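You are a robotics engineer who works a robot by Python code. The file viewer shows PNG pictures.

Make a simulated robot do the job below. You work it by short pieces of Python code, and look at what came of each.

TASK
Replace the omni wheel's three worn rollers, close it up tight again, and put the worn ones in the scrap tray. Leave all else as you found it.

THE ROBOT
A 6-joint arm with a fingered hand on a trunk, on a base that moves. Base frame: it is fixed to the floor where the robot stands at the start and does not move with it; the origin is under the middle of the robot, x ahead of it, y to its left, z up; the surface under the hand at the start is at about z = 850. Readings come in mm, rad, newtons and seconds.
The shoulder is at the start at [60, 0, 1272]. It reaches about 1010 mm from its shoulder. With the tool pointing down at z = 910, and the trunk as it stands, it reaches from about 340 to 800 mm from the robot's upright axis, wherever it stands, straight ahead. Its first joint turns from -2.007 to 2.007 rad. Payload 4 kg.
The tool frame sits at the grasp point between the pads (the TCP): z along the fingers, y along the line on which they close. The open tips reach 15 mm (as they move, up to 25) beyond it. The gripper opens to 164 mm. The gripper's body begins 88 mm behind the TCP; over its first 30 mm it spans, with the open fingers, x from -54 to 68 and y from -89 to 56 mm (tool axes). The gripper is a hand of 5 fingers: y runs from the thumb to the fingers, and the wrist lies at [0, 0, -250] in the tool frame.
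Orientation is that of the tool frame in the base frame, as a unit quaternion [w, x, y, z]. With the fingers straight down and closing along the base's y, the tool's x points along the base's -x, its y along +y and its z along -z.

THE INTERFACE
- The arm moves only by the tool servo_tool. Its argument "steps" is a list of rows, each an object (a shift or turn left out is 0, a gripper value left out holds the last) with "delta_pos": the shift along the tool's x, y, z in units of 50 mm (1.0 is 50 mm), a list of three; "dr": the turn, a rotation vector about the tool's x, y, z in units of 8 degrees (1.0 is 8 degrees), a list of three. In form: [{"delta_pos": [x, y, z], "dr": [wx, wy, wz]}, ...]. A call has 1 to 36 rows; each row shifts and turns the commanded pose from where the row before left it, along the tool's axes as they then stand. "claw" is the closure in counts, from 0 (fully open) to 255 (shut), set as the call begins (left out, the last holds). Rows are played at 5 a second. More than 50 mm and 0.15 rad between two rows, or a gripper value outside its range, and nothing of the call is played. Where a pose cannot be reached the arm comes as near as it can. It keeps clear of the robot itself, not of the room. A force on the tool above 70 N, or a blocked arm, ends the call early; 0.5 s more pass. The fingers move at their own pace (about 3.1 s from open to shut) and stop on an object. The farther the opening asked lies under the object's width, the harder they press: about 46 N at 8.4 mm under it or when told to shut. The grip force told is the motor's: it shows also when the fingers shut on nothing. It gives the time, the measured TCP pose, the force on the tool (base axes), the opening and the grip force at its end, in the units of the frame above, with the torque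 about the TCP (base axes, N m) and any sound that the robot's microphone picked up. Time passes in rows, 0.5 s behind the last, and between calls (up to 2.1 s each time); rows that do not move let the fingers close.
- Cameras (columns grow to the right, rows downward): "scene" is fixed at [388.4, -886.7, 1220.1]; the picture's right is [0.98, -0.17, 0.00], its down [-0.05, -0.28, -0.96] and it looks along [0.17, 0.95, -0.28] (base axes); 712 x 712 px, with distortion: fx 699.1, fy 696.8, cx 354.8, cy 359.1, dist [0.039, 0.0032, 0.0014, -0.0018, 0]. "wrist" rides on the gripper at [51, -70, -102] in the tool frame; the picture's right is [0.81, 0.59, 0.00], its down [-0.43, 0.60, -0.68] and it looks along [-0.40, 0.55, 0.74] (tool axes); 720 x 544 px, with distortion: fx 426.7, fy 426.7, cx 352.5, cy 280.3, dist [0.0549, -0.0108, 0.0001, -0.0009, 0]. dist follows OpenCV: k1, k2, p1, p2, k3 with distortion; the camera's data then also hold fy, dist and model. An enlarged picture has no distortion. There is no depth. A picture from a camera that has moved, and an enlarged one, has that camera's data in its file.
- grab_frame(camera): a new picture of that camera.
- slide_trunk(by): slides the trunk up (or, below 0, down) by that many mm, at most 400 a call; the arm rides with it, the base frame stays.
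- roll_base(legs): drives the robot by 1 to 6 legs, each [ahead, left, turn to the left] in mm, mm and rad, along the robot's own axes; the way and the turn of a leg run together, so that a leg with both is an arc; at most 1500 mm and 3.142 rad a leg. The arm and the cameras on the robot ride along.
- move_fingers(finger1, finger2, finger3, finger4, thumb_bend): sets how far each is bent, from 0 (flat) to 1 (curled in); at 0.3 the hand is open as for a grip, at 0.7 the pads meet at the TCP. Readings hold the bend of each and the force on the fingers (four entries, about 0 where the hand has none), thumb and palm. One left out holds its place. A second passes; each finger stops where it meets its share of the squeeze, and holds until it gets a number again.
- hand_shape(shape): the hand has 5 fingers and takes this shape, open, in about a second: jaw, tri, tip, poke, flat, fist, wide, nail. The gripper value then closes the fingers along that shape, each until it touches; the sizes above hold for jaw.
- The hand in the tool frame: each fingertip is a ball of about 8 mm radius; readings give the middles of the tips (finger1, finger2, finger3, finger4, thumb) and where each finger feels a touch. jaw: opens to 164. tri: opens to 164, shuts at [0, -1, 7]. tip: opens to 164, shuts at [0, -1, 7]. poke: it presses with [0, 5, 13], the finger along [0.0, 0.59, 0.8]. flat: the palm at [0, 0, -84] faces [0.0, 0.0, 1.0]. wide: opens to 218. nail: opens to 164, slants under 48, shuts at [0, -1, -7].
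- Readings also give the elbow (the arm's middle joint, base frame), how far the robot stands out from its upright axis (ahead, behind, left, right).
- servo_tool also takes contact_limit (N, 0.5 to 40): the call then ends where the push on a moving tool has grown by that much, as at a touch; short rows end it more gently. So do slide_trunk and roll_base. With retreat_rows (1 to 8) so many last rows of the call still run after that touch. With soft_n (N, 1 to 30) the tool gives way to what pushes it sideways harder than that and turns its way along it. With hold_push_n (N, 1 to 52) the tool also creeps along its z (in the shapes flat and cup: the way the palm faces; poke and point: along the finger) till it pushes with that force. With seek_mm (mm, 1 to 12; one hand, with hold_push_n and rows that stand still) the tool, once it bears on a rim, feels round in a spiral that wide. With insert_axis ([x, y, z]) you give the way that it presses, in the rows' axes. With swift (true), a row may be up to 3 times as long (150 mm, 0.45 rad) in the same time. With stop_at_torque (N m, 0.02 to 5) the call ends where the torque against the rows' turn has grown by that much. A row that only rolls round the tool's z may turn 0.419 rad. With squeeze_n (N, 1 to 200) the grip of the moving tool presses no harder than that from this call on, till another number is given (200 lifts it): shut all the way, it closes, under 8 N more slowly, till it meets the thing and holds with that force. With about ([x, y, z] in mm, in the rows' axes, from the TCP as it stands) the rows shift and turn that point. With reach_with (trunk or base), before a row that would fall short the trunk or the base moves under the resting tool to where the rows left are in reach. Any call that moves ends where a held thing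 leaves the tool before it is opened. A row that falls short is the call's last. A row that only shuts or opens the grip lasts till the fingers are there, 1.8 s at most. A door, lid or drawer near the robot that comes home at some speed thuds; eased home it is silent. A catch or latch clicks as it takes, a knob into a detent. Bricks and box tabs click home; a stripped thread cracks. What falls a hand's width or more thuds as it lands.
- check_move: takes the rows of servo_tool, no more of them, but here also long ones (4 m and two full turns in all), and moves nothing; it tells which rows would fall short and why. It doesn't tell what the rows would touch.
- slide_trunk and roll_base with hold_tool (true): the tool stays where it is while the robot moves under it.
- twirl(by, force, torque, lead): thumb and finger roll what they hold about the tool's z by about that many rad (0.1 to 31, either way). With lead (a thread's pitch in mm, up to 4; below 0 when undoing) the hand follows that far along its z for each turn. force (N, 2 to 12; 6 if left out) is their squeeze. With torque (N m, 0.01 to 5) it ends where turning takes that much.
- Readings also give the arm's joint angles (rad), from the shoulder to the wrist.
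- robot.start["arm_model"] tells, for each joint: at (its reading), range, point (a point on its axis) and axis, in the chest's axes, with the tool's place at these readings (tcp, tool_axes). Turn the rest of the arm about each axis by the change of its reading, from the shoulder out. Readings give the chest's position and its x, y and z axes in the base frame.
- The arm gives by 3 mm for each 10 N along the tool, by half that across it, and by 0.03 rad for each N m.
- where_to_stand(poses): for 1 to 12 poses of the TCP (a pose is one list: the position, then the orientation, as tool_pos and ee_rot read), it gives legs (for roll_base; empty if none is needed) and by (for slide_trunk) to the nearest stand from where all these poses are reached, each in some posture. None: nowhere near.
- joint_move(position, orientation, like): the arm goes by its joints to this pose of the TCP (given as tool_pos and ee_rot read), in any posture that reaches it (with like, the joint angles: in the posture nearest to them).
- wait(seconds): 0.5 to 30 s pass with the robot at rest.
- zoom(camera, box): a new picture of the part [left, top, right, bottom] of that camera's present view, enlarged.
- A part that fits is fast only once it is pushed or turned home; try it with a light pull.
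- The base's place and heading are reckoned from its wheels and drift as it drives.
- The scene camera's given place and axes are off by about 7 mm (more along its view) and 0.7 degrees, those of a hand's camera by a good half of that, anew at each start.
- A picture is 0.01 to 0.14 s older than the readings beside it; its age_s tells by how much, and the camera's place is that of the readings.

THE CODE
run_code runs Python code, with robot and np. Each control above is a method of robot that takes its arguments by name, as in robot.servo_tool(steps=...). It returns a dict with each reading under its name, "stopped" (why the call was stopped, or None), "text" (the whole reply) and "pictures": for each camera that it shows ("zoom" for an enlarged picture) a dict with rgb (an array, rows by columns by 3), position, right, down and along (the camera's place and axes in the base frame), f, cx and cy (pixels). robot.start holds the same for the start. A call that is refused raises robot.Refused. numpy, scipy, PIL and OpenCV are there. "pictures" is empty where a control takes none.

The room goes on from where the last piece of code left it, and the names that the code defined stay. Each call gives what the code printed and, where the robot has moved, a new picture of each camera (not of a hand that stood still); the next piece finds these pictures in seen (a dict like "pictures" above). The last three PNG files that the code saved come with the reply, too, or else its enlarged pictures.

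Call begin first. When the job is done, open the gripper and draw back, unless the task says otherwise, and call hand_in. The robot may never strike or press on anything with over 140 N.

Request:
begin()

```text
The code runs in /workdir/runs/start0.
time: 0.0
tool_pos: [569.6, -185.1, 1213.0]
ee_rot: [-0.001, 0.0, 1.0, 0.0]
contact_force: [0.3, 0.4, 1.3]
moment: [0.0, 0.01, 0.02]
gripper_width: 163.9
grip_force: 0.0
shape: jaw
bend: [0.3, 0.3, 0.3, 0.3, 0.3]
finger forces: [0.0, 0.0, 0.1, 0.0, 0.0, 0.0]
fingertips: [[84.2, -28.2, 7.1], [53.3, 72.3, 6.5], [-53.4, 71.7, 6.1], [-85.3, -28.4, 7.3], [0.4, -90.3, 6.6]]
joint angles: [0.349, 0.342, 0.0, 1.644, 0.0, 1.155, -1.92]
elbow: [205.3, -54.2, 1592.5]
trunk travel left (down, up): [-800.0, 190.0]
robot x, y, heading: [1.4, 0.7, -0.003]
stands out: [666.0, 308.0, 308.0, 308.0]
chest position: [2.6, 0.6, 1271.3]
chest axes: [[1.0, 0.0, -0.0014], [0.0, 1.0, -0.0002], [0.0014, 0.0002, 1.0]]
at 0 s; pictures: scene, wrist
```

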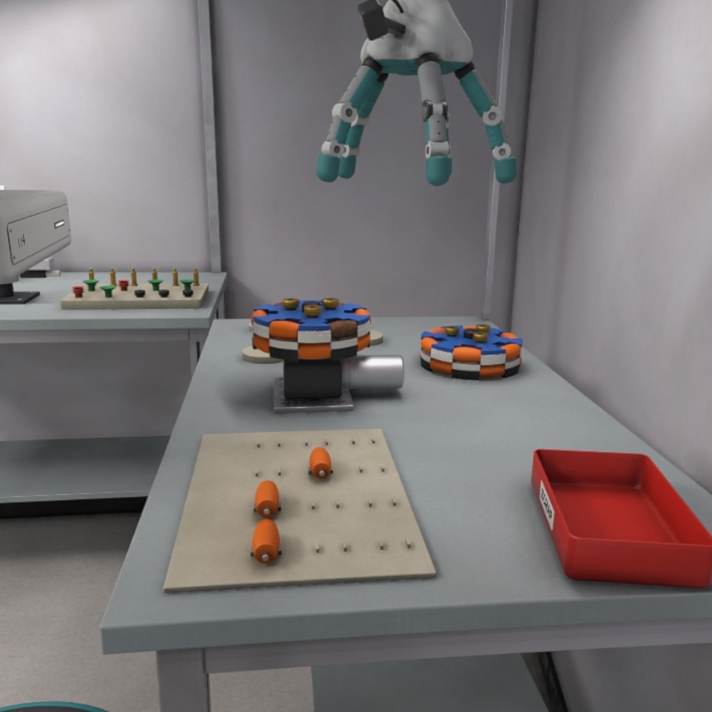

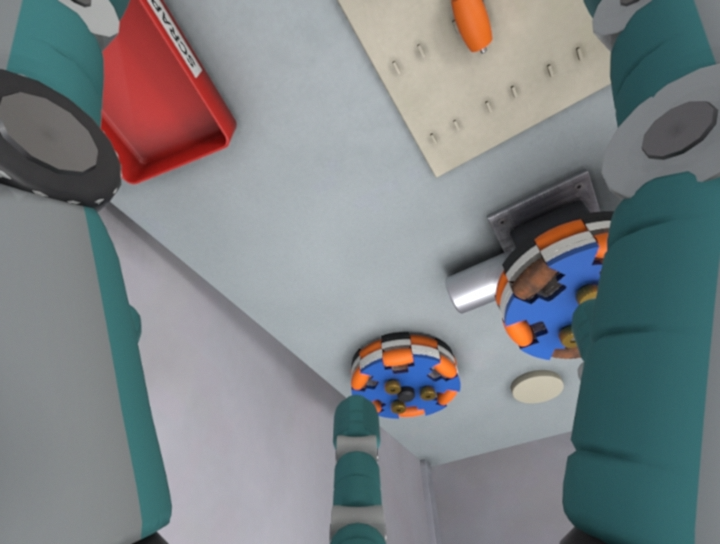

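```python
print(robot.start.keys())
print(robot.start['arm_model'])
from PIL import Image
for k,v in robot.start['pictures'].items():
    print(k,{a:b for a,b in v.items() if a!='rgb'})
r=robot.zoom(camera='scene',box=[230,270,410,420])
r=robot.zoom(camera='scene',box=[400,290,540,400])
r=robot.zoom(camera='scene',box=[160,400,450,600])
print(r['text'])
```

```text
dict_keys(['stopped', 'text', 'time', 'tool_pos', 'ee_rot', 'contact_force', 'moment', 'gripper_width', 'grip_force', 'shape', 'bend', 'finger forces', 'fingertips', 'joint angles', 'elbow', 'trunk travel left (down, up)', 'robot x, y, heading', 'stands out', 'chest position', 'chest axes', 'pictures', 'arm_model'])
{'at': [0.34976, 0.34191, 0.0, 1.64375, 0.00017, 1.15558, -1.92056], 'range': [[-1.95477, 1.95477], [-0.31416, 2.70526], [0.0, 0.0], [0.03491, 2.56563], [-2.86234, 2.86234], [-1.41372, 1.41372], [-3.00197, 3.00197]], 'point': [[58.4, -0.3, -99.6], [58.3, -0.3, 0.4], [91.5, -12.4, 100.2], [203.4, -53.4, 319.9], [329.4, -99.4, 303.6], [565.9, -185.5, 193.1], [566.0, -185.5, 123.1]], 'axis': [[0.0014, 0.0002, -1.0], [0.3426, 0.9395, 0.0007], [0.0, 0.0, 0.0], [0.3426, 0.9395, 0.0007], [0.8603, -0.3135, -0.402], [0.3426, 0.9395, 0.0008], [0.0018, 0.0002, -1.0]], 'slides': [False, False, False, False, False, False, False], 'tcp': [566.3, -185.5, -57.0], 'tool_axes': [[-1.0, 0.0, -0.0018], [0.0, 1.0, 0.0002], [0.0018, 0.0002, -1.0]]}
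scene {'position': array([ 388.4, -886.7, 1220.1]), 'right': array([ 0.985 , -0.1726,  0.    ]), 'down': array([-0.0482, -0.2752, -0.9602]), 'along': array([ 0.1658,  0.9458, -0.2794]), 'f': 699.1, 'cx': 354.8, 'cy': 359.1, 'fy': 696.8, 'dist': array([ 0.039 ,  0.0032,  0.0014, -0.0018,  0.    ]), 'model': 'radial', 'age_s': 0.088}
wrist {'position': array([ 517.7, -256.2, 1314.3]), 'right': array([-8.088e-01,  5.881e-01,  8.000e-04]), 'down': array([0.4334, 0.5952, 0.6767]), 'along': array([ 0.3975,  0.5476, -0.7362]), 'f': 426.7, 'cx': 352.5, 'cy': 280.3, 'fy': 426.7, 'dist': array([ 0.0549, -0.0108,  0.0001, -0.0009,  0.    ]), 'model': 'radial', 'age_s': 0.019}
2.46 times; it has an f, cx and cy of its own
at 0 s; pictures: 002_zoom.png, 003_zoom.png, 004_zoom.png
```

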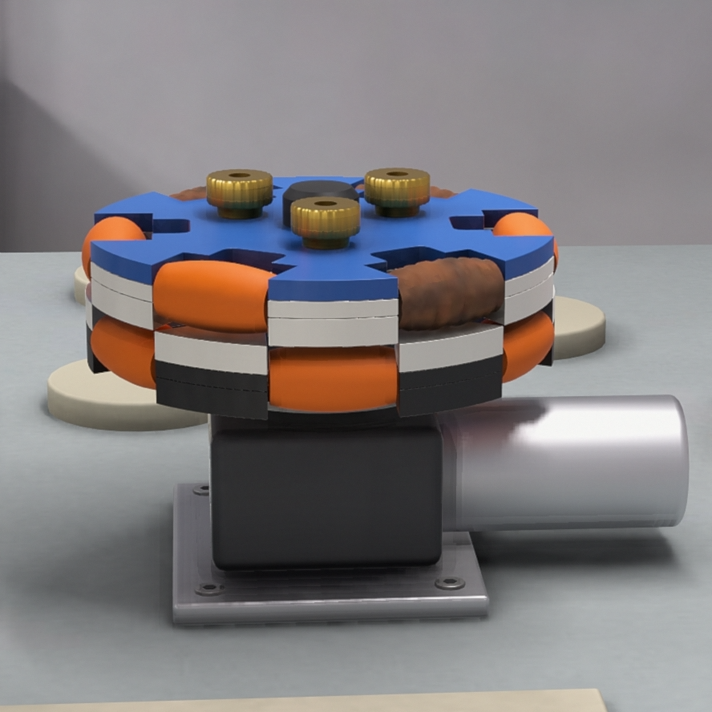

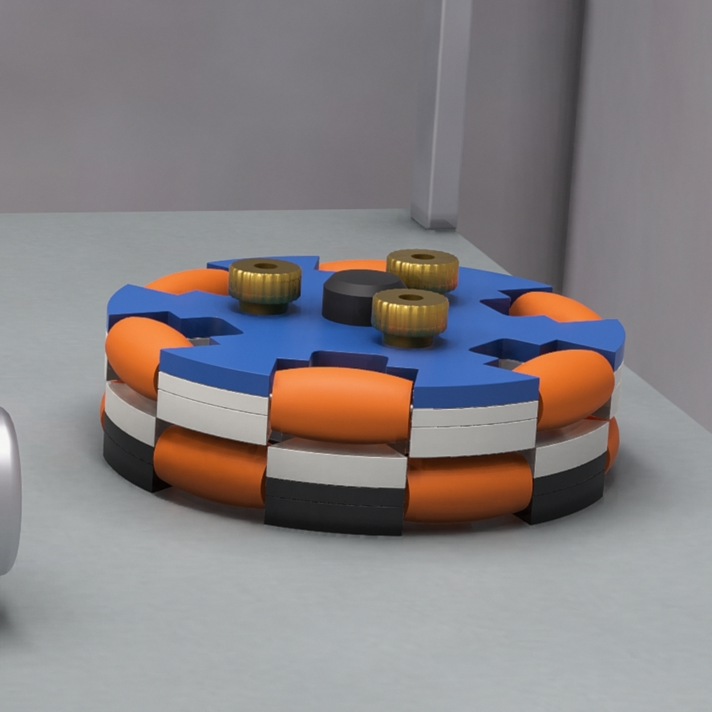

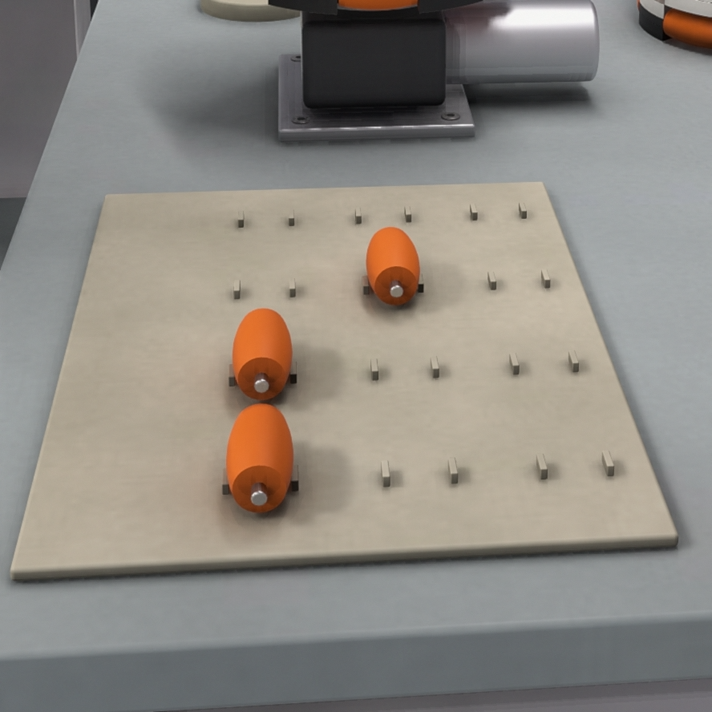

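```python
import cv2
from scipy.spatial.transform import Rotation as Rot
np.set_printoptions(precision=3,suppress=True,linewidth=150)
def q2R(q): return Rot.from_quat([q[1],q[2],q[3],q[0]]).as_matrix()
def R2q(R):
    x,y,z,w=Rot.from_matrix(R).as_quat(); return [float(w),float(x),float(y),float(z)]
def Kd(p):
    K=np.array([[p['f'],0,p['cx']],[0,p.get('fy',p['f']),p['cy']],[0,0,1.]])
    d=np.array(p.get('dist',np.zeros(5)),float)
    return K,d
def Rc(p):
    M=np.array([p['right'],p['down'],p['along']],float).T
    U,_,V=np.linalg.svd(M); return U@V
def ray(p,u,v):
    K,d=Kd(p)
    x=cv2.undistortPoints(np.array([[[u,v]]],float),K,d)[0,0]
    w=Rc(p)@np.array([x[0],x[1],1.]); return np.array(p['position'],float),w/np.linalg.norm(w)
def onz(p,u,v,z):
    o,w=ray(p,u,v); return o+w*(z-o[2])/w[2]
def proj(p,P):
    K,d=Kd(p); P=np.atleast_2d(np.array(P,float))
    X=(P-np.array(p['position']))@Rc(p)
    return cv2.projectPoints(X,np.zeros(3),np.zeros(3),K,d)[0][:,0]
def tri(obs):
    A=np.zeros((3,3));b=np.zeros(3)
    for p,u,v in obs:
        o,w=ray(p,u,v);M=np.eye(3)-np.outer(w,w);A+=M;b+=M@o
    X=np.linalg.solve(A,b)
    return X,[float(np.linalg.norm(np.cross(X-ray(p,u,v)[0],ray(p,u,v)[1]))) for p,u,v in obs]
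S0=robot.start['pictures']['scene'];W0=robot.start['pictures']['wrist']
print('board corner',tri([(S0,381,430),(W0,437,176)]))
print('plate corner',tri([(S0,353,406),(W0,488,217)]))
print('plate corner',tri([(S0,274,407),(W0,589,171)]))
print('tray corner',tri([(S0,535,450),(W0,235,124)]))
print('nut',tri([(S0,311.7,306),(W0,590,292)]))
print('wheel2 hub',tri([(S0,471.5,329.5),(W0,406,395)]))
for n,(u,v) in dict(tabFL=(102,630),tabBL=(213,319),tabBR=(500,318),b1=(165,588),b2=(436,573),b3=(202,434),pad1=(262,355),pad2=(370,338),tr1=(568,578),tr2=(712,588)).items():
    print(n,onz(S0,u,v,850))
print(onz(W0,538,386,858))
```

```text
board corner (array([584.996,  12.666, 847.959]), [1.3873341644456354, 1.3873341644457475])
plate corner (array([559.605,  99.33 , 854.344]), [1.1403675399220417, 1.1403675399220345])
plate corner (array([440.205, 105.818, 857.914]), [0.6892651734433917, 0.6892651734433964])
tray corner (array([ 720.527, -182.592,  890.371]), [3.65628437586117, 3.656284375860994])
nut (array([ 501.869,  124.561, 1006.45 ]), [0.973930377180934, 0.973930377180928])
wheel2 hub (array([815.637, 307.516, 913.309]), [0.02204134510638396, 0.022041345106494824])
tabFL [ 271.927 -371.192  850.   ]
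tabBL [337.688 758.286 850.   ]
tabBR [1008.311  652.227  850.   ]
b1 [ 316.69  -322.199  850.   ]
b2 [ 559.739 -342.68   850.   ]
b3 [336.246  37.056 850.   ]
pad1 [436.367 425.209 850.   ]
pad2 [667.323 518.478 850.   ]
tr1 [ 675.789 -370.06   850.   ]
tr2 [ 794.395 -404.049  850.   ]
[642.5   500.725 858.   ]
at 0 s; pictures: none, as the robot has not moved
```

```python
last={'r':robot.start}
def upd(r):
    last['r']=r; return r
def pose():
    r=last['r']; return np.array(r['tool_pos'],float),q2R(r['ee_rot'])
def show(r=None,extra=()):
    r=r or last['r']
    print('t',r['time'],'pos',r['tool_pos'],'q',r['ee_rot'],'F',r['contact_force'],'M',r['moment'],'w',r['gripper_width'],'gf',r['grip_force'],'stopped',r['stopped'])
    for e in extra: print('  ',e,r.get(e))
def Rdown(yaw):
    # yaw (deg): rotation about base z of the start orientation; tool y = (-sin, cos)
    return Rot.from_euler('z',yaw,degrees=True).as_matrix()@np.diag([-1.,1,-1])
def rows_to(P,R=None,step=30,astep=0.12,start=None):
    p0,R0=start if start is not None else pose()
    R=R0 if R is None else R
    P=np.array(P,float)
    rv=Rot.from_matrix(R0.T@R).as_rotvec()
    n=int(max(1,np.ceil(np.linalg.norm(P-p0)/step),np.ceil(np.linalg.norm(rv)/astep)))
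    rows=[];Rk=R0
    for i in range(n):
        d=Rk.T@((P-p0)/n)
        rows.append({'delta_pos':[float(x) for x in d/50],'dr':[float(x) for x in np.degrees(rv/n)/8]})
        Rk=Rk@Rot.from_rotvec(rv/n).as_matrix()
    return rows
Z={'delta_pos':[0,0,0],'dr':[0,0,0]}
def goto(P,R=None,step=30,astep=0.12,settle=1,**kw):
    rows=rows_to(P,R,step,astep)+[Z]*settle
    while rows:
        r=upd(robot.servo_tool(steps=rows[:36],**kw)); rows=rows[36:]
        if r['stopped']:
            print('STOPPED',r['stopped']); break
    return r
def yawof(R=None):
    R=pose()[1] if R is None else R
    return np.degrees(np.arctan2(-R[0,1],R[1,1]))
r=upd(robot.hand_shape(shape='tip')); print(r['text'])
r=goto([490,130,1130],Rdown(0)); print(r['text'])
```

```text
time: 0.9
tool_pos: [569.8, -184.7, 1213.1]
ee_rot: [-0.001, 0.0, 1.0, 0.0]
contact_force: [-0.1, 0.2, 0.1]
moment: [0.04, 0.01, -0.01]
gripper_width: 163.9
grip_force: 0.0
shape: tip
bend: [0.08, 0.3, 0.3, 0.08, 0.21]
finger forces: [0.0, 0.1, 0.0, 0.0, 0.1, 0.1]
fingertips: [[110.7, -36.0, -8.1], [53.3, 72.3, 6.5], [-53.4, 71.7, 6.1], [-109.9, -36.1, -7.9], [0.4, -90.3, 6.6]]
joint angles: [0.349, 0.342, 0.0, 1.642, 0.0, 1.157, -1.92]
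elbow: [205.3, -54.2, 1592.5]
trunk travel left (down, up): [-800.0, 190.0]
robot x, y, heading: [1.4, 0.7, -0.003]
stands out: [693.0, 308.0, 308.0, 308.0]
chest position: [2.6, 0.6, 1271.3]
chest axes: [[1.0, 0.0, -0.0014], [0.0, 1.0, -0.0002], [0.0014, 0.0002, 1.0]]
time: 4.4
tool_pos: [488.1, 130.8, 1130.1]
ee_rot: [-0.001, 0.0, 1.0, -0.001]
contact_force: [-0.5, 0.3, 1.6]
moment: [0.01, 0.03, 0.01]
gripper_width: 163.7
grip_force: 0.1
shape: tip
bend: [0.0, 0.3, 0.3, 0.0, 0.3]
finger forces: [0.0, 0.0, 0.1, 0.0, 0.1, 0.0]
fingertips: [[113.0, -36.8, -11.3], [53.3, 72.3, 6.5], [-53.4, 71.7, 6.1], [-113.1, -37.1, -10.8], [0.4, -90.3, 6.6]]
joint angles: [-0.291, 0.208, 0.0, 2.056, 0.0, 0.88, -1.279]
elbow: [163.8, 30.9, 1607.1]
joints allow a turn about the tool's z of: [4.189, -1.745]
trunk travel left (down, up): [-800.0, 190.0]
robot x, y, heading: [1.4, 0.7, -0.003]
stands out: [615.0, 308.0, 308.0, 308.0]
chest position: [0.2, 1.3, 1271.8]
chest axes: [[1.0, 0.0, -0.001], [0.0, 1.0, -0.0012], [0.001, 0.0012, 1.0]]
at 4 s; pictures: scene, wrist
```

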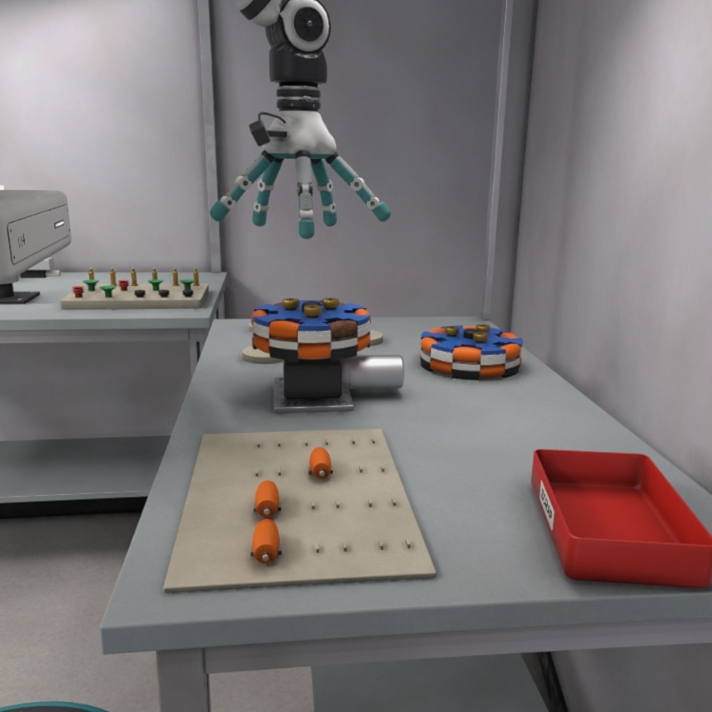

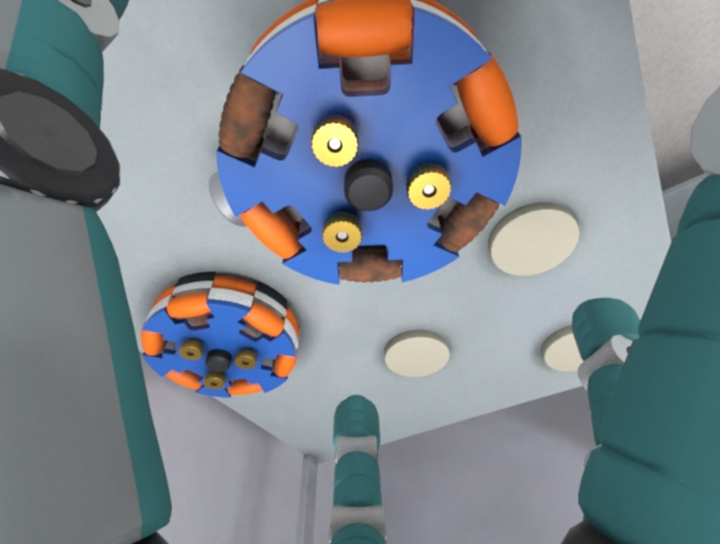

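```python
W1=seen['wrist']
Z1=robot.zoom(camera='wrist',box=[200,0,540,300])['pictures']['zoom']
Z1b=robot.zoom(camera='wrist',box=[300,110,460,270])['pictures']['zoom']
Z1c=robot.zoom(camera='wrist',box=[370,180,620,400])['pictures']['zoom']
print({a:b for a,b in Z1.items() if a!='rgb'},Z1['rgb'].shape)
print({a:b for a,b in W1.items() if a!='rgb'})
```

```text
{'position': array([ 437.2,   59.9, 1233.6]), 'right': array([-0.809,  0.587, -0.001]), 'down': array([0.432, 0.596, 0.677]), 'along': array([ 0.398,  0.548, -0.736]), 'f': 792.2, 'cx': 327.9, 'cy': 509.8, 'age_s': 0.02} (546, 720, 3)
{'position': array([ 437.2,   59.9, 1233.6]), 'right': array([-0.809,  0.587, -0.001]), 'down': array([0.432, 0.596, 0.677]), 'along': array([ 0.398,  0.548, -0.736]), 'f': 426.7, 'cx': 352.5, 'cy': 280.3, 'fy': 426.7, 'dist': array([ 0.055, -0.011,  0.   , -0.001,  0.   ]), 'model': 'radial', 'age_s': 0.02}
at 4 s; pictures: 008_zoom.png, 009_zoom.png, 010_zoom.png
```

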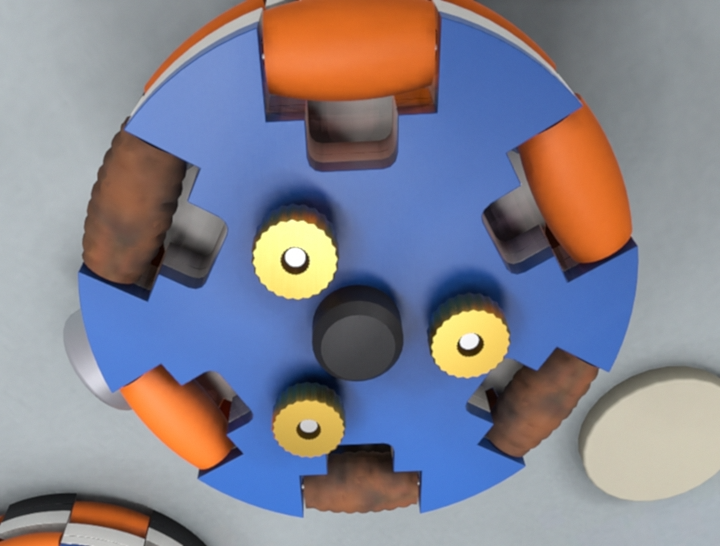

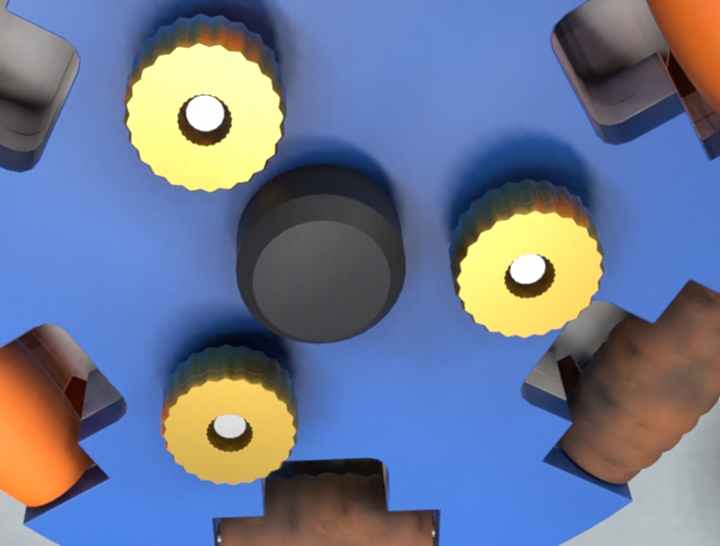

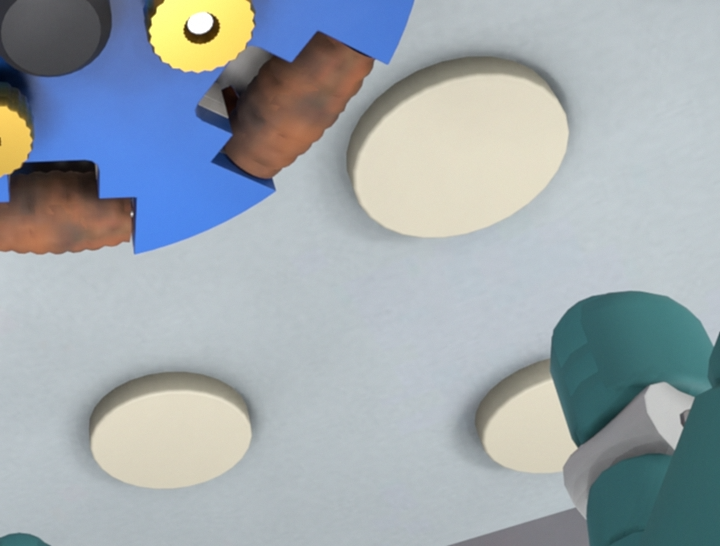

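```python
for n,(u,v) in dict(hub=(321,278),n1=(204.5,118),n2=(529,274),n3=(229.5,432)).items():
    print(n,onz(Z1b,u,v,1006))
C0=onz(Z1b,321,278,1006)
def zoom_at(P,half,cam='wrist',pic=None):
    pic=pic or robot.grab_frame(camera=cam)['pictures'][cam]
    u,v=proj(pic,P)[0]
    h,w=pic['rgb'].shape[:2]
    hx=half*w/h if cam=='wrist' else half
    box=[int(max(0,u-hx)),int(max(0,v-half)),int(min(w,u+hx)),int(min(h,v+half))]
    r=robot.zoom(camera=cam,box=box)
    p=r['pictures']['zoom']; p['tp'],p['tR']=pose()
    return p
def grab(cam='wrist'):
    r=robot.grab_frame(camera=cam); p=r['pictures'][cam]; p['tp'],p['tR']=pose(); return p
views=[]
for yaw in [0,60,-60,-120,-180]:
    R=Rdown(yaw)
    P=np.array([C0[0],C0[1],1085])+R@np.array([0.,-0,0])+R@np.array([-8.,11,0])
    goto(P,R,settle=3); show()
    w=grab()
    views.append(dict(full=w,nuts=zoom_at(C0,75,pic=w),wheel=zoom_at(C0-[0,0,15],190,pic=w)))
def montage(ims,cols,name,scale=1):
    h=max(i.shape[0] for i in ims);w=max(i.shape[1] for i in ims)
    rows=-(-len(ims)//cols);M=np.zeros((rows*h,cols*w,3),np.uint8)
    for k,i in enumerate(ims):
        M[(k//cols)*h:(k//cols)*h+i.shape[0],(k%cols)*w:(k%cols)*w+i.shape[1]]=i
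    if scale!=1: M=cv2.resize(M,None,fx=scale,fy=scale,interpolation=cv2.INTER_AREA)
    Image.fromarray(M).save(name)
montage([v['nuts']['rgb'] for v in views],3,'m1.png',0.7)
montage([v['wheel']['rgb'] for v in views],3,'m2.png',0.7)
```

```text
hub [ 509.529  175.986 1006.   ]
n1 [ 508.028  140.268 1006.   ]
n2 [ 479.362  196.863 1006.   ]
n3 [ 542.957  193.543 1006.   ]
t 5.7 pos [519.3, 184.2, 1085.4] q [0.002, 0.0, 1.0, 0.001] F [0.0, 0.3, -0.3] M [-0.01, -0.01, -0.03] w 163.7 gf 0.0 stopped None
t 8.2 pos [503.8, 190.2, 1086.9] q [0.0, -0.501, 0.866, 0.002] F [-0.2, -0.2, -1.3] M [-0.01, -0.01, -0.02] w 163.7 gf 0.0 stopped None
t 12.5 pos [522.3, 174.2, 1083.9] q [0.003, 0.501, 0.866, -0.001] F [0.0, 0.0, -0.3] M [0.03, 0.0, 0.03] w 163.7 gf 0.0 stopped None
t 15.0 pos [516.1, 163.1, 1084.4] q [0.0, 0.867, 0.498, -0.002] F [-1.0, -0.1, -0.2] M [0.02, 0.01, -0.02] w 163.7 gf 0.1 stopped None
t 17.5 pos [501.1, 165.3, 1085.7] q [-0.003, 1.0, 0.002, -0.001] F [0.1, 0.0, -0.5] M [0.02, 0.02, -0.01] w 163.7 gf 0.1 stopped None
at 18 s; pictures: scene, wrist, m1.png, m2.png
```

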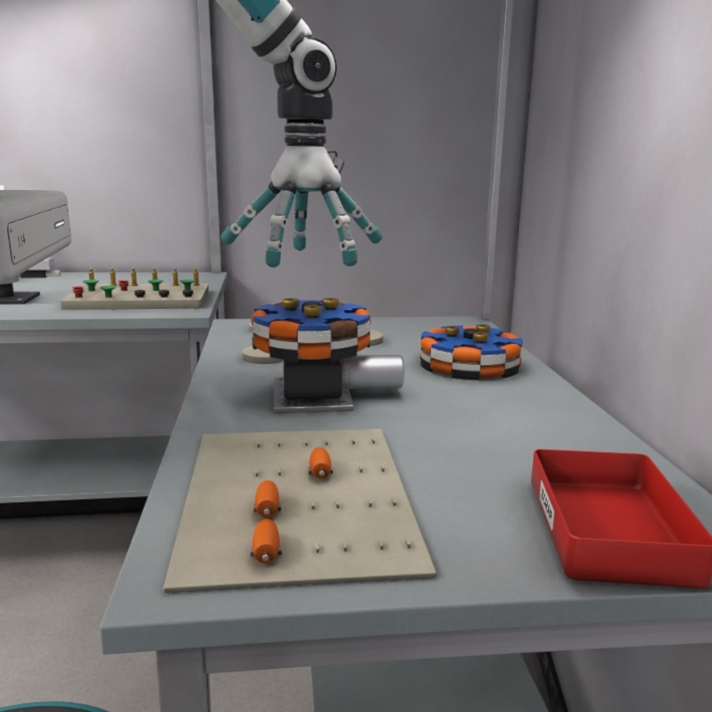

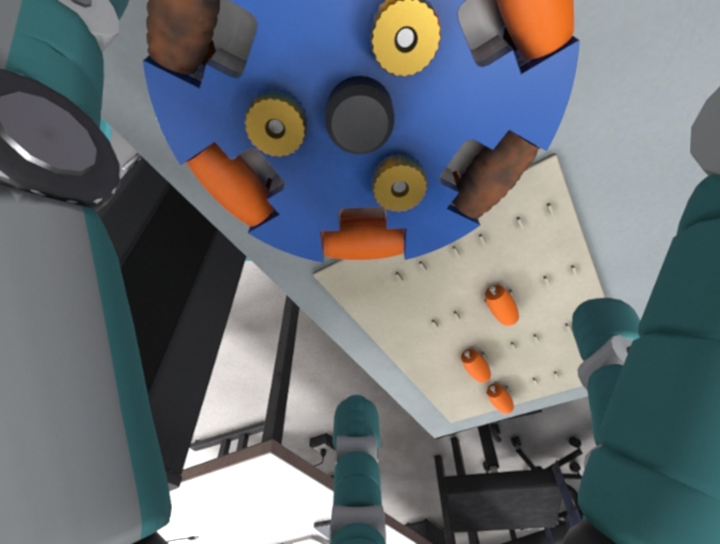

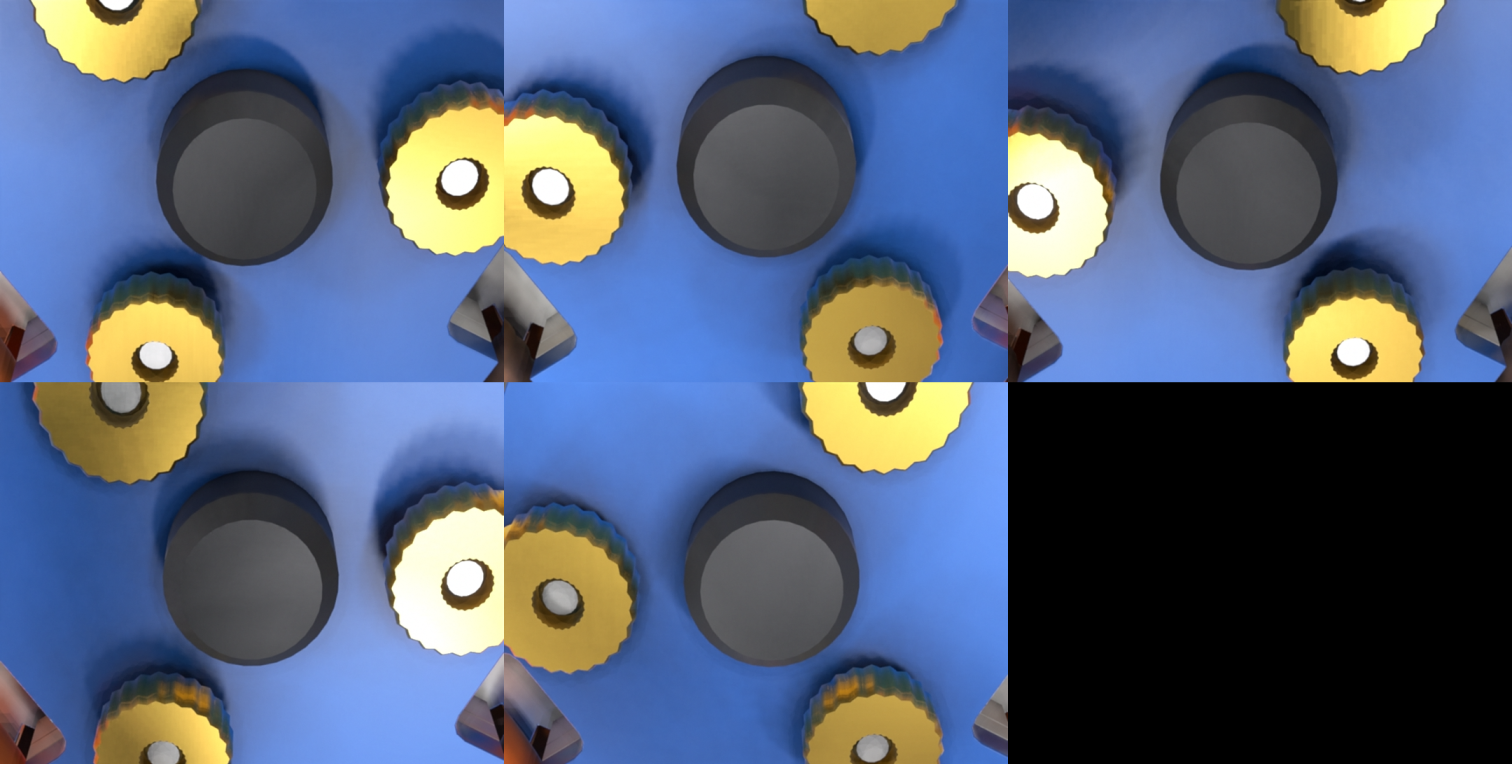

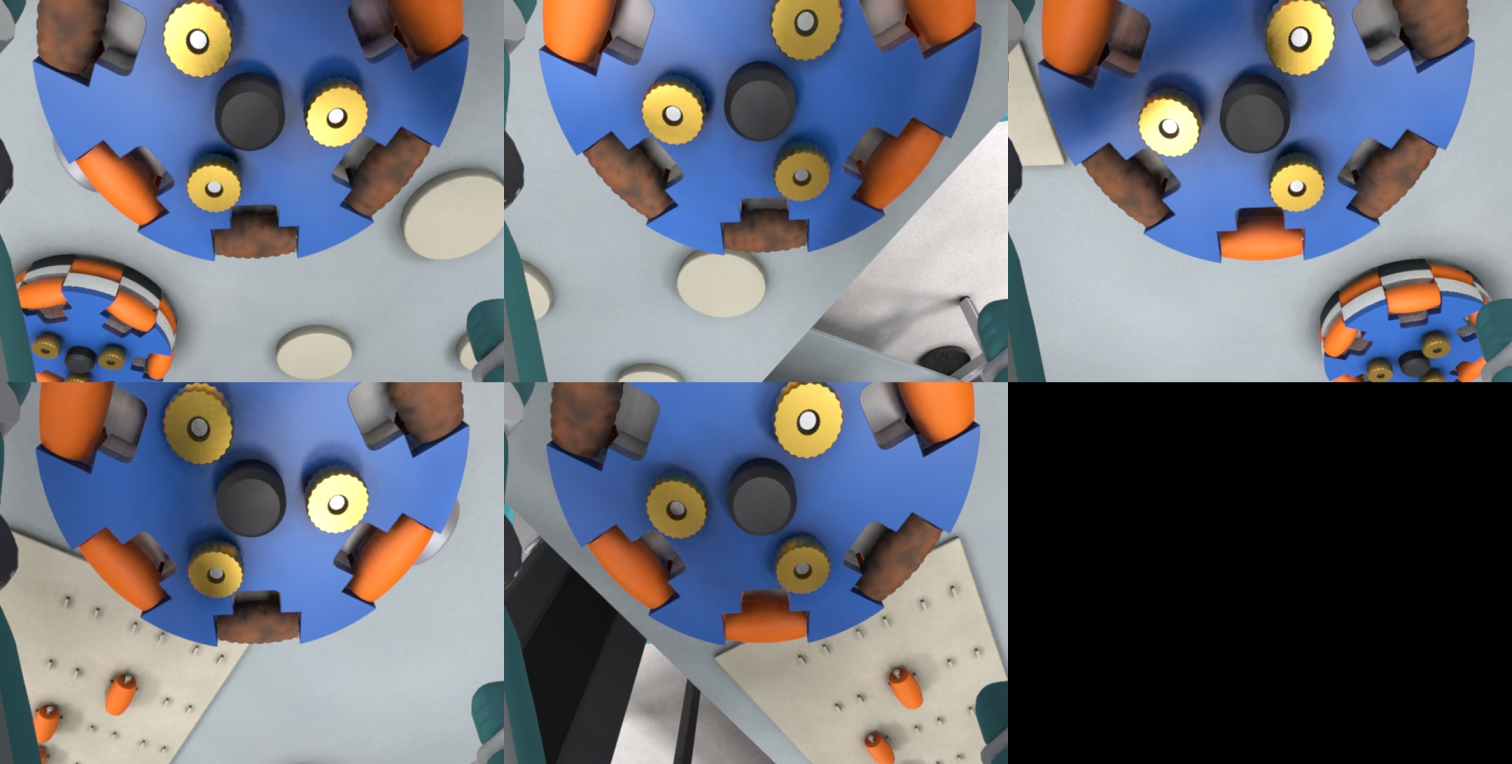

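```python
from scipy.optimize import least_squares
from scipy import ndimage as ndi
def ortho(p,c,half,z,res=0.2):
    n=int(2*half/res)
    xs=c[0]+(np.arange(n)-n/2+.5)*res; ys=c[1]-(np.arange(n)-n/2+.5)*res
    X,Y=np.meshgrid(xs,ys)
    P=np.stack([X.ravel(),Y.ravel(),np.full(X.size,float(z))],1)
    K,d=Kd(p); Xc=(P-np.array(p['position']))@Rc(p)
    x=Xc[:,0]/Xc[:,2];y=Xc[:,1]/Xc[:,2];r2=x*x+y*y
    k=1+d[0]*r2+d[1]*r2**2+d[4]*r2**3
    xd=x*k+2*d[2]*x*y+d[3]*(r2+2*x*x);yd=y*k+d[2]*(r2+2*y*y)+2*d[3]*x*y
    u=(K[0,0]*xd+K[0,2]);v=(K[1,1]*yd+K[1,2]); bad=(Xc[:,2]<=0)|(r2>2.0); u[bad]=-10
    return cv2.remap(p['rgb'],u.reshape(n,n).astype(np.float32),v.reshape(n,n).astype(np.float32),cv2.INTER_CUBIC)
def o2w(c,half,i,j,res=0.2):
    n=int(2*half/res); return np.array([c[0]+(i-n/2+.5)*res,c[1]-(j-n/2+.5)*res])
N0=[np.array([508,140.3]),np.array([479.4,196.9]),np.array([543,193.5])]
Z1['tp'],Z1['tR']=np.array([488.1,130.8,1130.1]),q2R([-0.001,0,1,-0.001])
pics=[Z1]+[v['wheel'] for v in views]
ims=[];obs=[]
for k,c in enumerate(N0):
    for i,p in enumerate(pics):
        o=ortho(p,c,20,1003)
        hsv=cv2.cvtColor(o,cv2.COLOR_RGB2HSV)
        m=(hsv[...,1]<60)&(hsv[...,2]>110)
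        m=ndi.binary_opening(m,iterations=3)
        L,n=ndi.label(m);best=None
        for l in range(1,n+1):
            a=(L==l).sum();cy,cx=ndi.center_of_mass(L==l)
            if 300<a<1500 and np.hypot(cx-100,cy-100)<55: best=(cx,cy,a)
        if best:
            w=o2w(c,20,best[0],best[1]);uv=proj(p,[*w,1003])[0];obs.append((k,i,uv));print(k,i,w,2*np.sqrt(best[2]/np.pi)*.2)
            cv2.circle(o,(int(best[0]),int(best[1])),2,(255,0,0),-1)
        ims.append(o)
montage(ims,6,'m1.png')
for k in range(3):
    print(tri([(pics[i],*uv) for kk,i,uv in obs if kk==k]))
for p in pics: print(p['tR'].T@(p['position']-p['tp']))
```

```text
0 0 [508.387 140.537] 6.57565319487016
0 1 [509.072 138.659] 6.536812611763631
0 2 [506.717 137.336] 6.155616041576867
0 4 [508.689 135.768] 5.8021076827992175
1 0 [479.639 197.555] 6.371096976671835
1 1 [480.212 196.158] 6.5251153534588076
1 2 [478.052 194.284] 5.90650180104463
1 3 [480.118 193.714] 6.402992530096552
1 4 [480.865 193.288] 4.074683259266482
1 5 [479.611 191.788] 4.479537389622523
2 0 [543.514 194.04 ] 6.080697030695505
2 1 [544.462 192.418] 6.363098107257044
2 2 [541.717 190.824] 6.4268103154837775
2 3 [543.587 190.072] 6.343056803594869
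2 4 [543.345 188.904] 6.755213193031604
2 5 [541.933 187.786] 6.402992530096552
(array([ 507.642,  137.986, 1007.339]), [1.181433733436453, 0.4465125254179948, 1.3088402315275525, 0.47299587324686776])
(array([ 479.847,  193.716, 1006.834]), [1.6808712925318088, 0.6585470850854322, 1.26224634582275, 0.7003178848488032, 1.1613051201633786, 1.6245837634028977])
(array([ 541.652,  189.88 , 1007.845]), [1.3038983408292153, 0.7985080260390606, 1.0930189583026833, 0.8226433377553639, 0.4255597762861074, 1.0078554262953572])
[  51.107  -71.107 -103.256]
[  51.586  -71.393 -103.65 ]
[  52.171  -71.062 -101.351]
[  50.542  -71.611 -102.006]
[  50.193  -71.132 -102.233]
[  50.674  -69.304 -100.987]
at 18 s; pictures: m1.png
```

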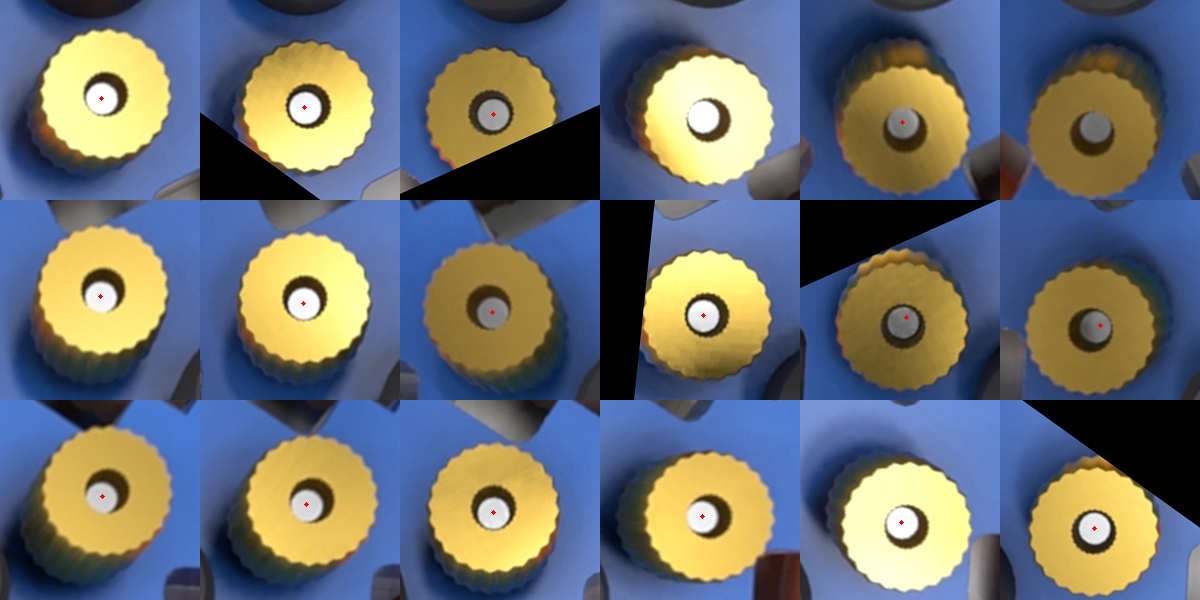

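```python
man={(0,3):(103.5,117),(0,4):(102.5,123),(0,5):(96,127),(1,4):(102.5,122),(1,5):(96,126.5)}
obs=[o for o in obs if (o[0],o[1]) not in man]
for (k,i),(a,b) in man.items():
    obs.append((k,i,proj(pics[i],[*o2w(N0[k],20,a,b),1003])[0]))
CAL=np.zeros(6)
def cor(p,cal=None):
    cal=CAL if cal is None else cal
    R=Rc(p);q=dict(p)
    q['position']=np.array(p['position'])+R@cal[:3]
    R2=R@Rot.from_rotvec(cal[3:]).as_matrix()
    q['right'],q['down'],q['along']=R2.T
    return q
def res(x):
    cal=x[:6];X=x[6:].reshape(-1,3);out=[]
    for k,i,uv in obs:
        p=cor(pics[i],cal);o,w=ray(p,*uv);d=X[k]-o;e=Rc(p).T@(d-w*(d@w));out+=list(e[:2]/0.2)
    return np.r_[out,cal[:3]/3,cal[3:]/0.006]
s=least_squares(res,np.r_[np.zeros(6),np.array([[*n,1005] for n in N0]).ravel()])
print(s.x[:3],np.degrees(s.x[3:6]),s.x[6:].reshape(-1,3))
for o,e in zip(obs,s.fun[:-6].reshape(-1,2)*.2): print(o[:2],e)
print(np.sqrt(np.diag(np.linalg.inv(s.jac.T@s.jac))))
```

```text
[1.2   2.181 1.77 ] [ 0.255 -0.604  0.235] [[ 507.527  138.368 1011.407]
 [ 480.649  192.909 1011.767]
 [ 541.177  188.865 1012.013]]
(0, 0) [-0.01   0.038]
(0, 1) [ 0.334 -0.805]
(0, 2) [-0.262  0.171]
(1, 0) [-0.418  0.093]
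(1, 1) [ 0.09  -0.931]
(1, 2) [-0.11   0.454]
(1, 3) [0.088 0.481]
(2, 0) [ 0.111 -0.187]
(2, 1) [ 0.474 -1.03 ]
(2, 2) [-0.014  0.293]
(2, 3) [0.16  0.877]
(2, 4) [0.175 0.506]
(2, 5) [-0.193 -0.432]
(0, 3) [0.142 0.436]
(0, 4) [0.064 0.253]
(0, 5) [-0.132 -0.147]
(1, 4) [-0.059  0.117]
(1, 5) [-0.462 -0.227]
[0.568 2.018 2.156 0.003 0.002 0.005 0.156 0.268 3.321 0.24  0.205 3.34  0.279 0.192 3.367]
at 18 s; pictures: none, as the robot has not moved
```

```python
def studs(p,z=1010):
    out=[]
    for c in [np.array([507.5,138.4]),np.array([480.6,192.9]),np.array([541.2,188.9])]:
        o=ortho(p,c,12,z)
        out.append(o)
    return out
def hubpix(p):
    hsv=cv2.cvtColor(p['rgb'],cv2.COLOR_RGB2HSV)
    m=(hsv[...,1]<70)&(hsv[...,2]<130)
    m=ndi.binary_opening(m,iterations=3)
    L,n=ndi.label(m);u,v=360,118
    l=L[v,u];cy,cx=ndi.center_of_mass(L==l);return np.array([cx,cy])
def rep(tag):
    p=grab();r=last['r']
    print(tag,r['time'],r['tool_pos'],r['ee_rot'],p['position'],p['along'],hubpix(p),r['chest position'],r['joint angles'])
rep('now')
for i in range(2):
    upd(robot.wait(seconds=1));rep('wait')
for i in range(2):
    upd(robot.servo_tool(steps=[Z,Z]));rep('zero')
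for i in range(4):
    d=[[0,0,-.4],[.4,0,0],[0,.4,0],[-.4,0,0]][i]
    upd(robot.servo_tool(steps=[{'delta_pos':d,'dr':[0,0,0]},Z,{'delta_pos':[-x for x in d],'dr':[0,0,0]},Z,Z,Z]));rep('tofro')
```

```text
now 17.5 [501.1, 165.3, 1085.7] [-0.003, 1.0, 0.002, -0.001] [ 551.7  234.2 1187. ] [-0.397 -0.547 -0.737] [359.214 118.063] [0.5, 1.6, 1271.8] [-0.353, 0.337, 0.0, 2.011, 0.009, 0.794, 1.911]
wait 18.5 [501.1, 165.2, 1085.6] [-0.003, 1.0, 0.002, -0.001] [ 551.7  234.2 1186.9] [-0.397 -0.547 -0.737] [359.16  117.875] [0.4, 1.6, 1271.8] [-0.353, 0.337, 0.0, 2.011, 0.009, 0.794, 1.911]
wait 19.5 [501.1, 165.2, 1085.7] [-0.003, 1.0, 0.002, -0.001] [ 551.7  234.2 1186.9] [-0.397 -0.547 -0.737] [359.243 117.988] [0.4, 1.6, 1271.8] [-0.353, 0.337, 0.0, 2.011, 0.009, 0.794, 1.911]
zero 20.0 [501.1, 165.2, 1085.7] [-0.003, 1.0, 0.002, -0.001] [ 551.7  234.2 1186.9] [-0.397 -0.547 -0.737] [359.142 118.022] [0.4, 1.6, 1271.8] [-0.353, 0.337, 0.0, 2.011, 0.009, 0.794, 1.911]
zero 20.5 [501.1, 165.2, 1085.7] [-0.003, 1.0, 0.002, -0.001] [ 551.7  234.2 1186.9] [-0.397 -0.547 -0.737] [359.127 117.984] [0.4, 1.6, 1271.8] [-0.353, 0.337, 0.0, 2.011, 0.009, 0.794, 1.911]
tofro 21.8 [499.0, 164.4, 1086.6] [-0.003, 1.0, 0.002, -0.001] [ 551.2  234.5 1187.4] [-0.395 -0.547 -0.738] [362.125 115.1  ] [0.3, 1.6, 1271.8] [-0.353, 0.332, 0.0, 2.014, 0.009, 0.794, 1.913]
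tofro 23.1 [500.3, 165.0, 1084.2] [-0.003, 1.0, 0.002, -0.001] [ 551.7  233.8 1186.5] [-0.397 -0.546 -0.738] [361.004 119.217] [0.6, 1.6, 1271.8] [-0.354, 0.337, 0.0, 2.012, 0.009, 0.792, 1.913]
tofro 24.4 [500.4, 164.7, 1084.3] [-0.003, 1.0, 0.002, -0.001] [ 551.4  234.2 1188.7] [-0.396 -0.547 -0.738] [360.505 115.933] [0.4, 1.5, 1271.8] [-0.353, 0.333, 0.0, 2.012, 0.009, 0.794, 1.913]
tofro 25.7 [501.3, 163.4, 1086.5] [-0.003, 1.0, 0.002, -0.001] [ 552.1  234.  1187.2] [-0.396 -0.545 -0.739] [359.248 115.176] [0.2, 1.6, 1271.8] [-0.351, 0.335, 0.0, 2.011, 0.009, 0.794, 1.909]
at 26 s; pictures: scene, wrist
```

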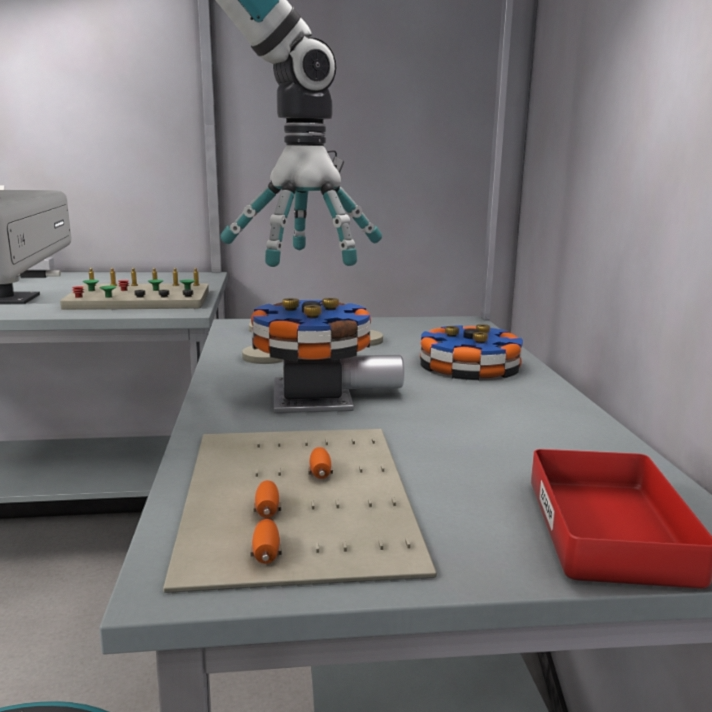

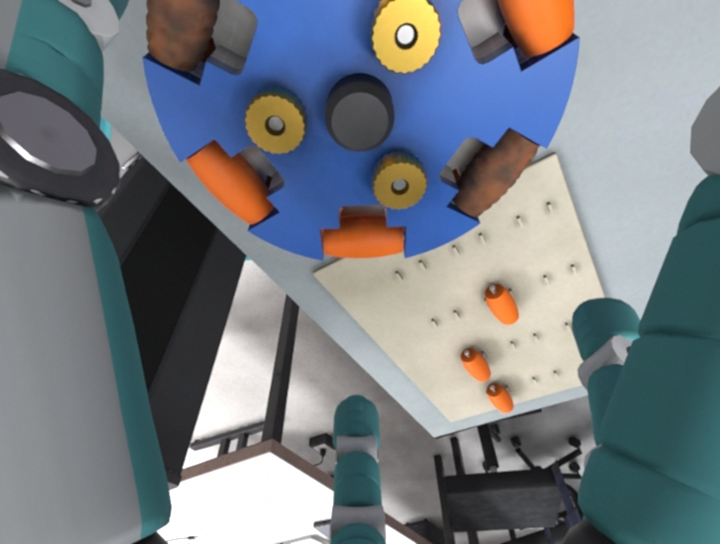

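```python
CMD={'p':np.array([500.6,164.6,1085.4]),'R':Rdown(-180)}
def goto(P=None,R=None,step=30,astep=0.12,settle=1,**kw):
    P=CMD['p'].copy() if P is None else np.array(P,float); R=CMD['R'] if R is None else R
    rows=rows_to(P,R,step,astep,start=(CMD['p'],CMD['R']))+[Z]*settle
    while rows:
        r=upd(robot.servo_tool(steps=rows[:36],**kw)); rows=rows[36:]
        if r['stopped']:
            print('STOPPED',r['stopped']); CMD['p'],CMD['R']=pose(); return r
    CMD['p'],CMD['R']=P,R
    return r
def claw(c,n=1,**kw):
    return upd(robot.servo_tool(steps=[Z]*n,claw=int(c),**kw))
goto([509,173,1085],Rdown(0),settle=2);show()
ims=[];FT=[]
for sh in ['tip','nail']:
    upd(robot.hand_shape(shape=sh))
    for c in [100,160,195,215,235]:
        r=claw(c,6);print(sh,c,r['gripper_width'],r['bend'],r['fingertips'])
        p=grab();FT.append((sh,c,r['fingertips'],p))
        if c in(195,215):
            ims.append(p['rgb'])
            s=zoom_at(np.array(r['tool_pos'])+[0,0,35],60,cam='scene')
            ims.append(s['rgb'][84:628])
montage(ims[:4],2,'m1.png');montage(ims[4:],2,'m2.png')
```

```text
t 31.8 pos [509.5, 172.9, 1086.9] q [0.0, -0.002, 1.0, 0.001] F [-0.7, -0.3, 0.4] M [0.03, -0.02, 0.02] w 163.7 gf 0.1 stopped None
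tip 100 99.1 [0.0, 0.46, 0.46, 0.0, 0.46] [[111.8, -36.7, -10.5], [33.9, 47.0, 7.4], [-34.4, 47.1, 6.8], [-111.6, -35.7, -10.0], [-0.1, -56.7, 7.1]]
tip 160 60.2 [0.0, 0.55, 0.55, 0.0, 0.55] [[111.0, -35.8, -9.2], [23.8, 31.0, 6.5], [-23.2, 30.8, 6.5], [-113.1, -37.2, -10.8], [-0.7, -39.2, 6.3]]
tip 195 39.3 [0.0, 0.61, 0.61, 0.0, 0.61] [[111.0, -35.8, -9.2], [15.9, 21.9, 5.6], [-15.8, 21.6, 6.4], [-111.0, -36.2, -8.8], [-0.3, -27.3, 6.1]]
tip 215 26.7 [0.0, 0.64, 0.64, 0.08, 0.64] [[111.0, -35.8, -9.2], [12.1, 16.5, 6.1], [-12.0, 16.6, 6.0], [-108.4, -34.9, -7.5], [-0.4, -20.0, 6.3]]
tip 235 12.0 [0.09, 0.67, 0.67, 0.0, 0.67] [[108.5, -35.0, -6.0], [7.6, 10.4, 5.9], [-9.2, 11.2, 6.0], [-110.5, -36.1, -7.9], [0.6, -13.3, 7.7]]
nail 100 99.5 [0.0, 0.46, 0.46, 0.07, 0.46] [[112.3, -35.9, -9.5], [34.3, 47.3, 6.9], [-34.1, 46.8, 6.1], [-109.2, -36.2, -7.2], [-0.3, -57.1, 7.1]]
nail 160 60.0 [0.0, 0.57, 0.57, 0.0, 0.5] [[112.9, -36.1, -10.9], [22.2, 31.2, 0.8], [-23.2, 31.1, 0.3], [-111.3, -35.8, -8.6], [0.9, -38.5, 0.6]]
nail 195 39.1 [0.0, 0.66, 0.66, 0.0, 0.55] [[110.8, -35.9, -9.0], [16.8, 21.6, -8.6], [-16.8, 21.8, -7.6], [-111.3, -35.8, -8.6], [0.8, -27.4, -5.9]]
nail 215 25.9 [0.07, 0.7, 0.7, 0.0, 0.58] [[109.2, -34.9, -7.5], [12.2, 17.2, -7.0], [-11.8, 17.0, -7.4], [-112.7, -37.7, -10.8], [-0.1, -20.9, -7.3]]
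nail 235 12.6 [0.0, 0.73, 0.73, 0.0, 0.61] [[111.1, -36.1, -9.1], [8.1, 11.0, -8.2], [-8.1, 11.5, -7.8], [-112.7, -37.7, -10.8], [-0.4, -13.9, -7.1]]
at 57 s; pictures: scene, wrist, m1.png, m2.png
```

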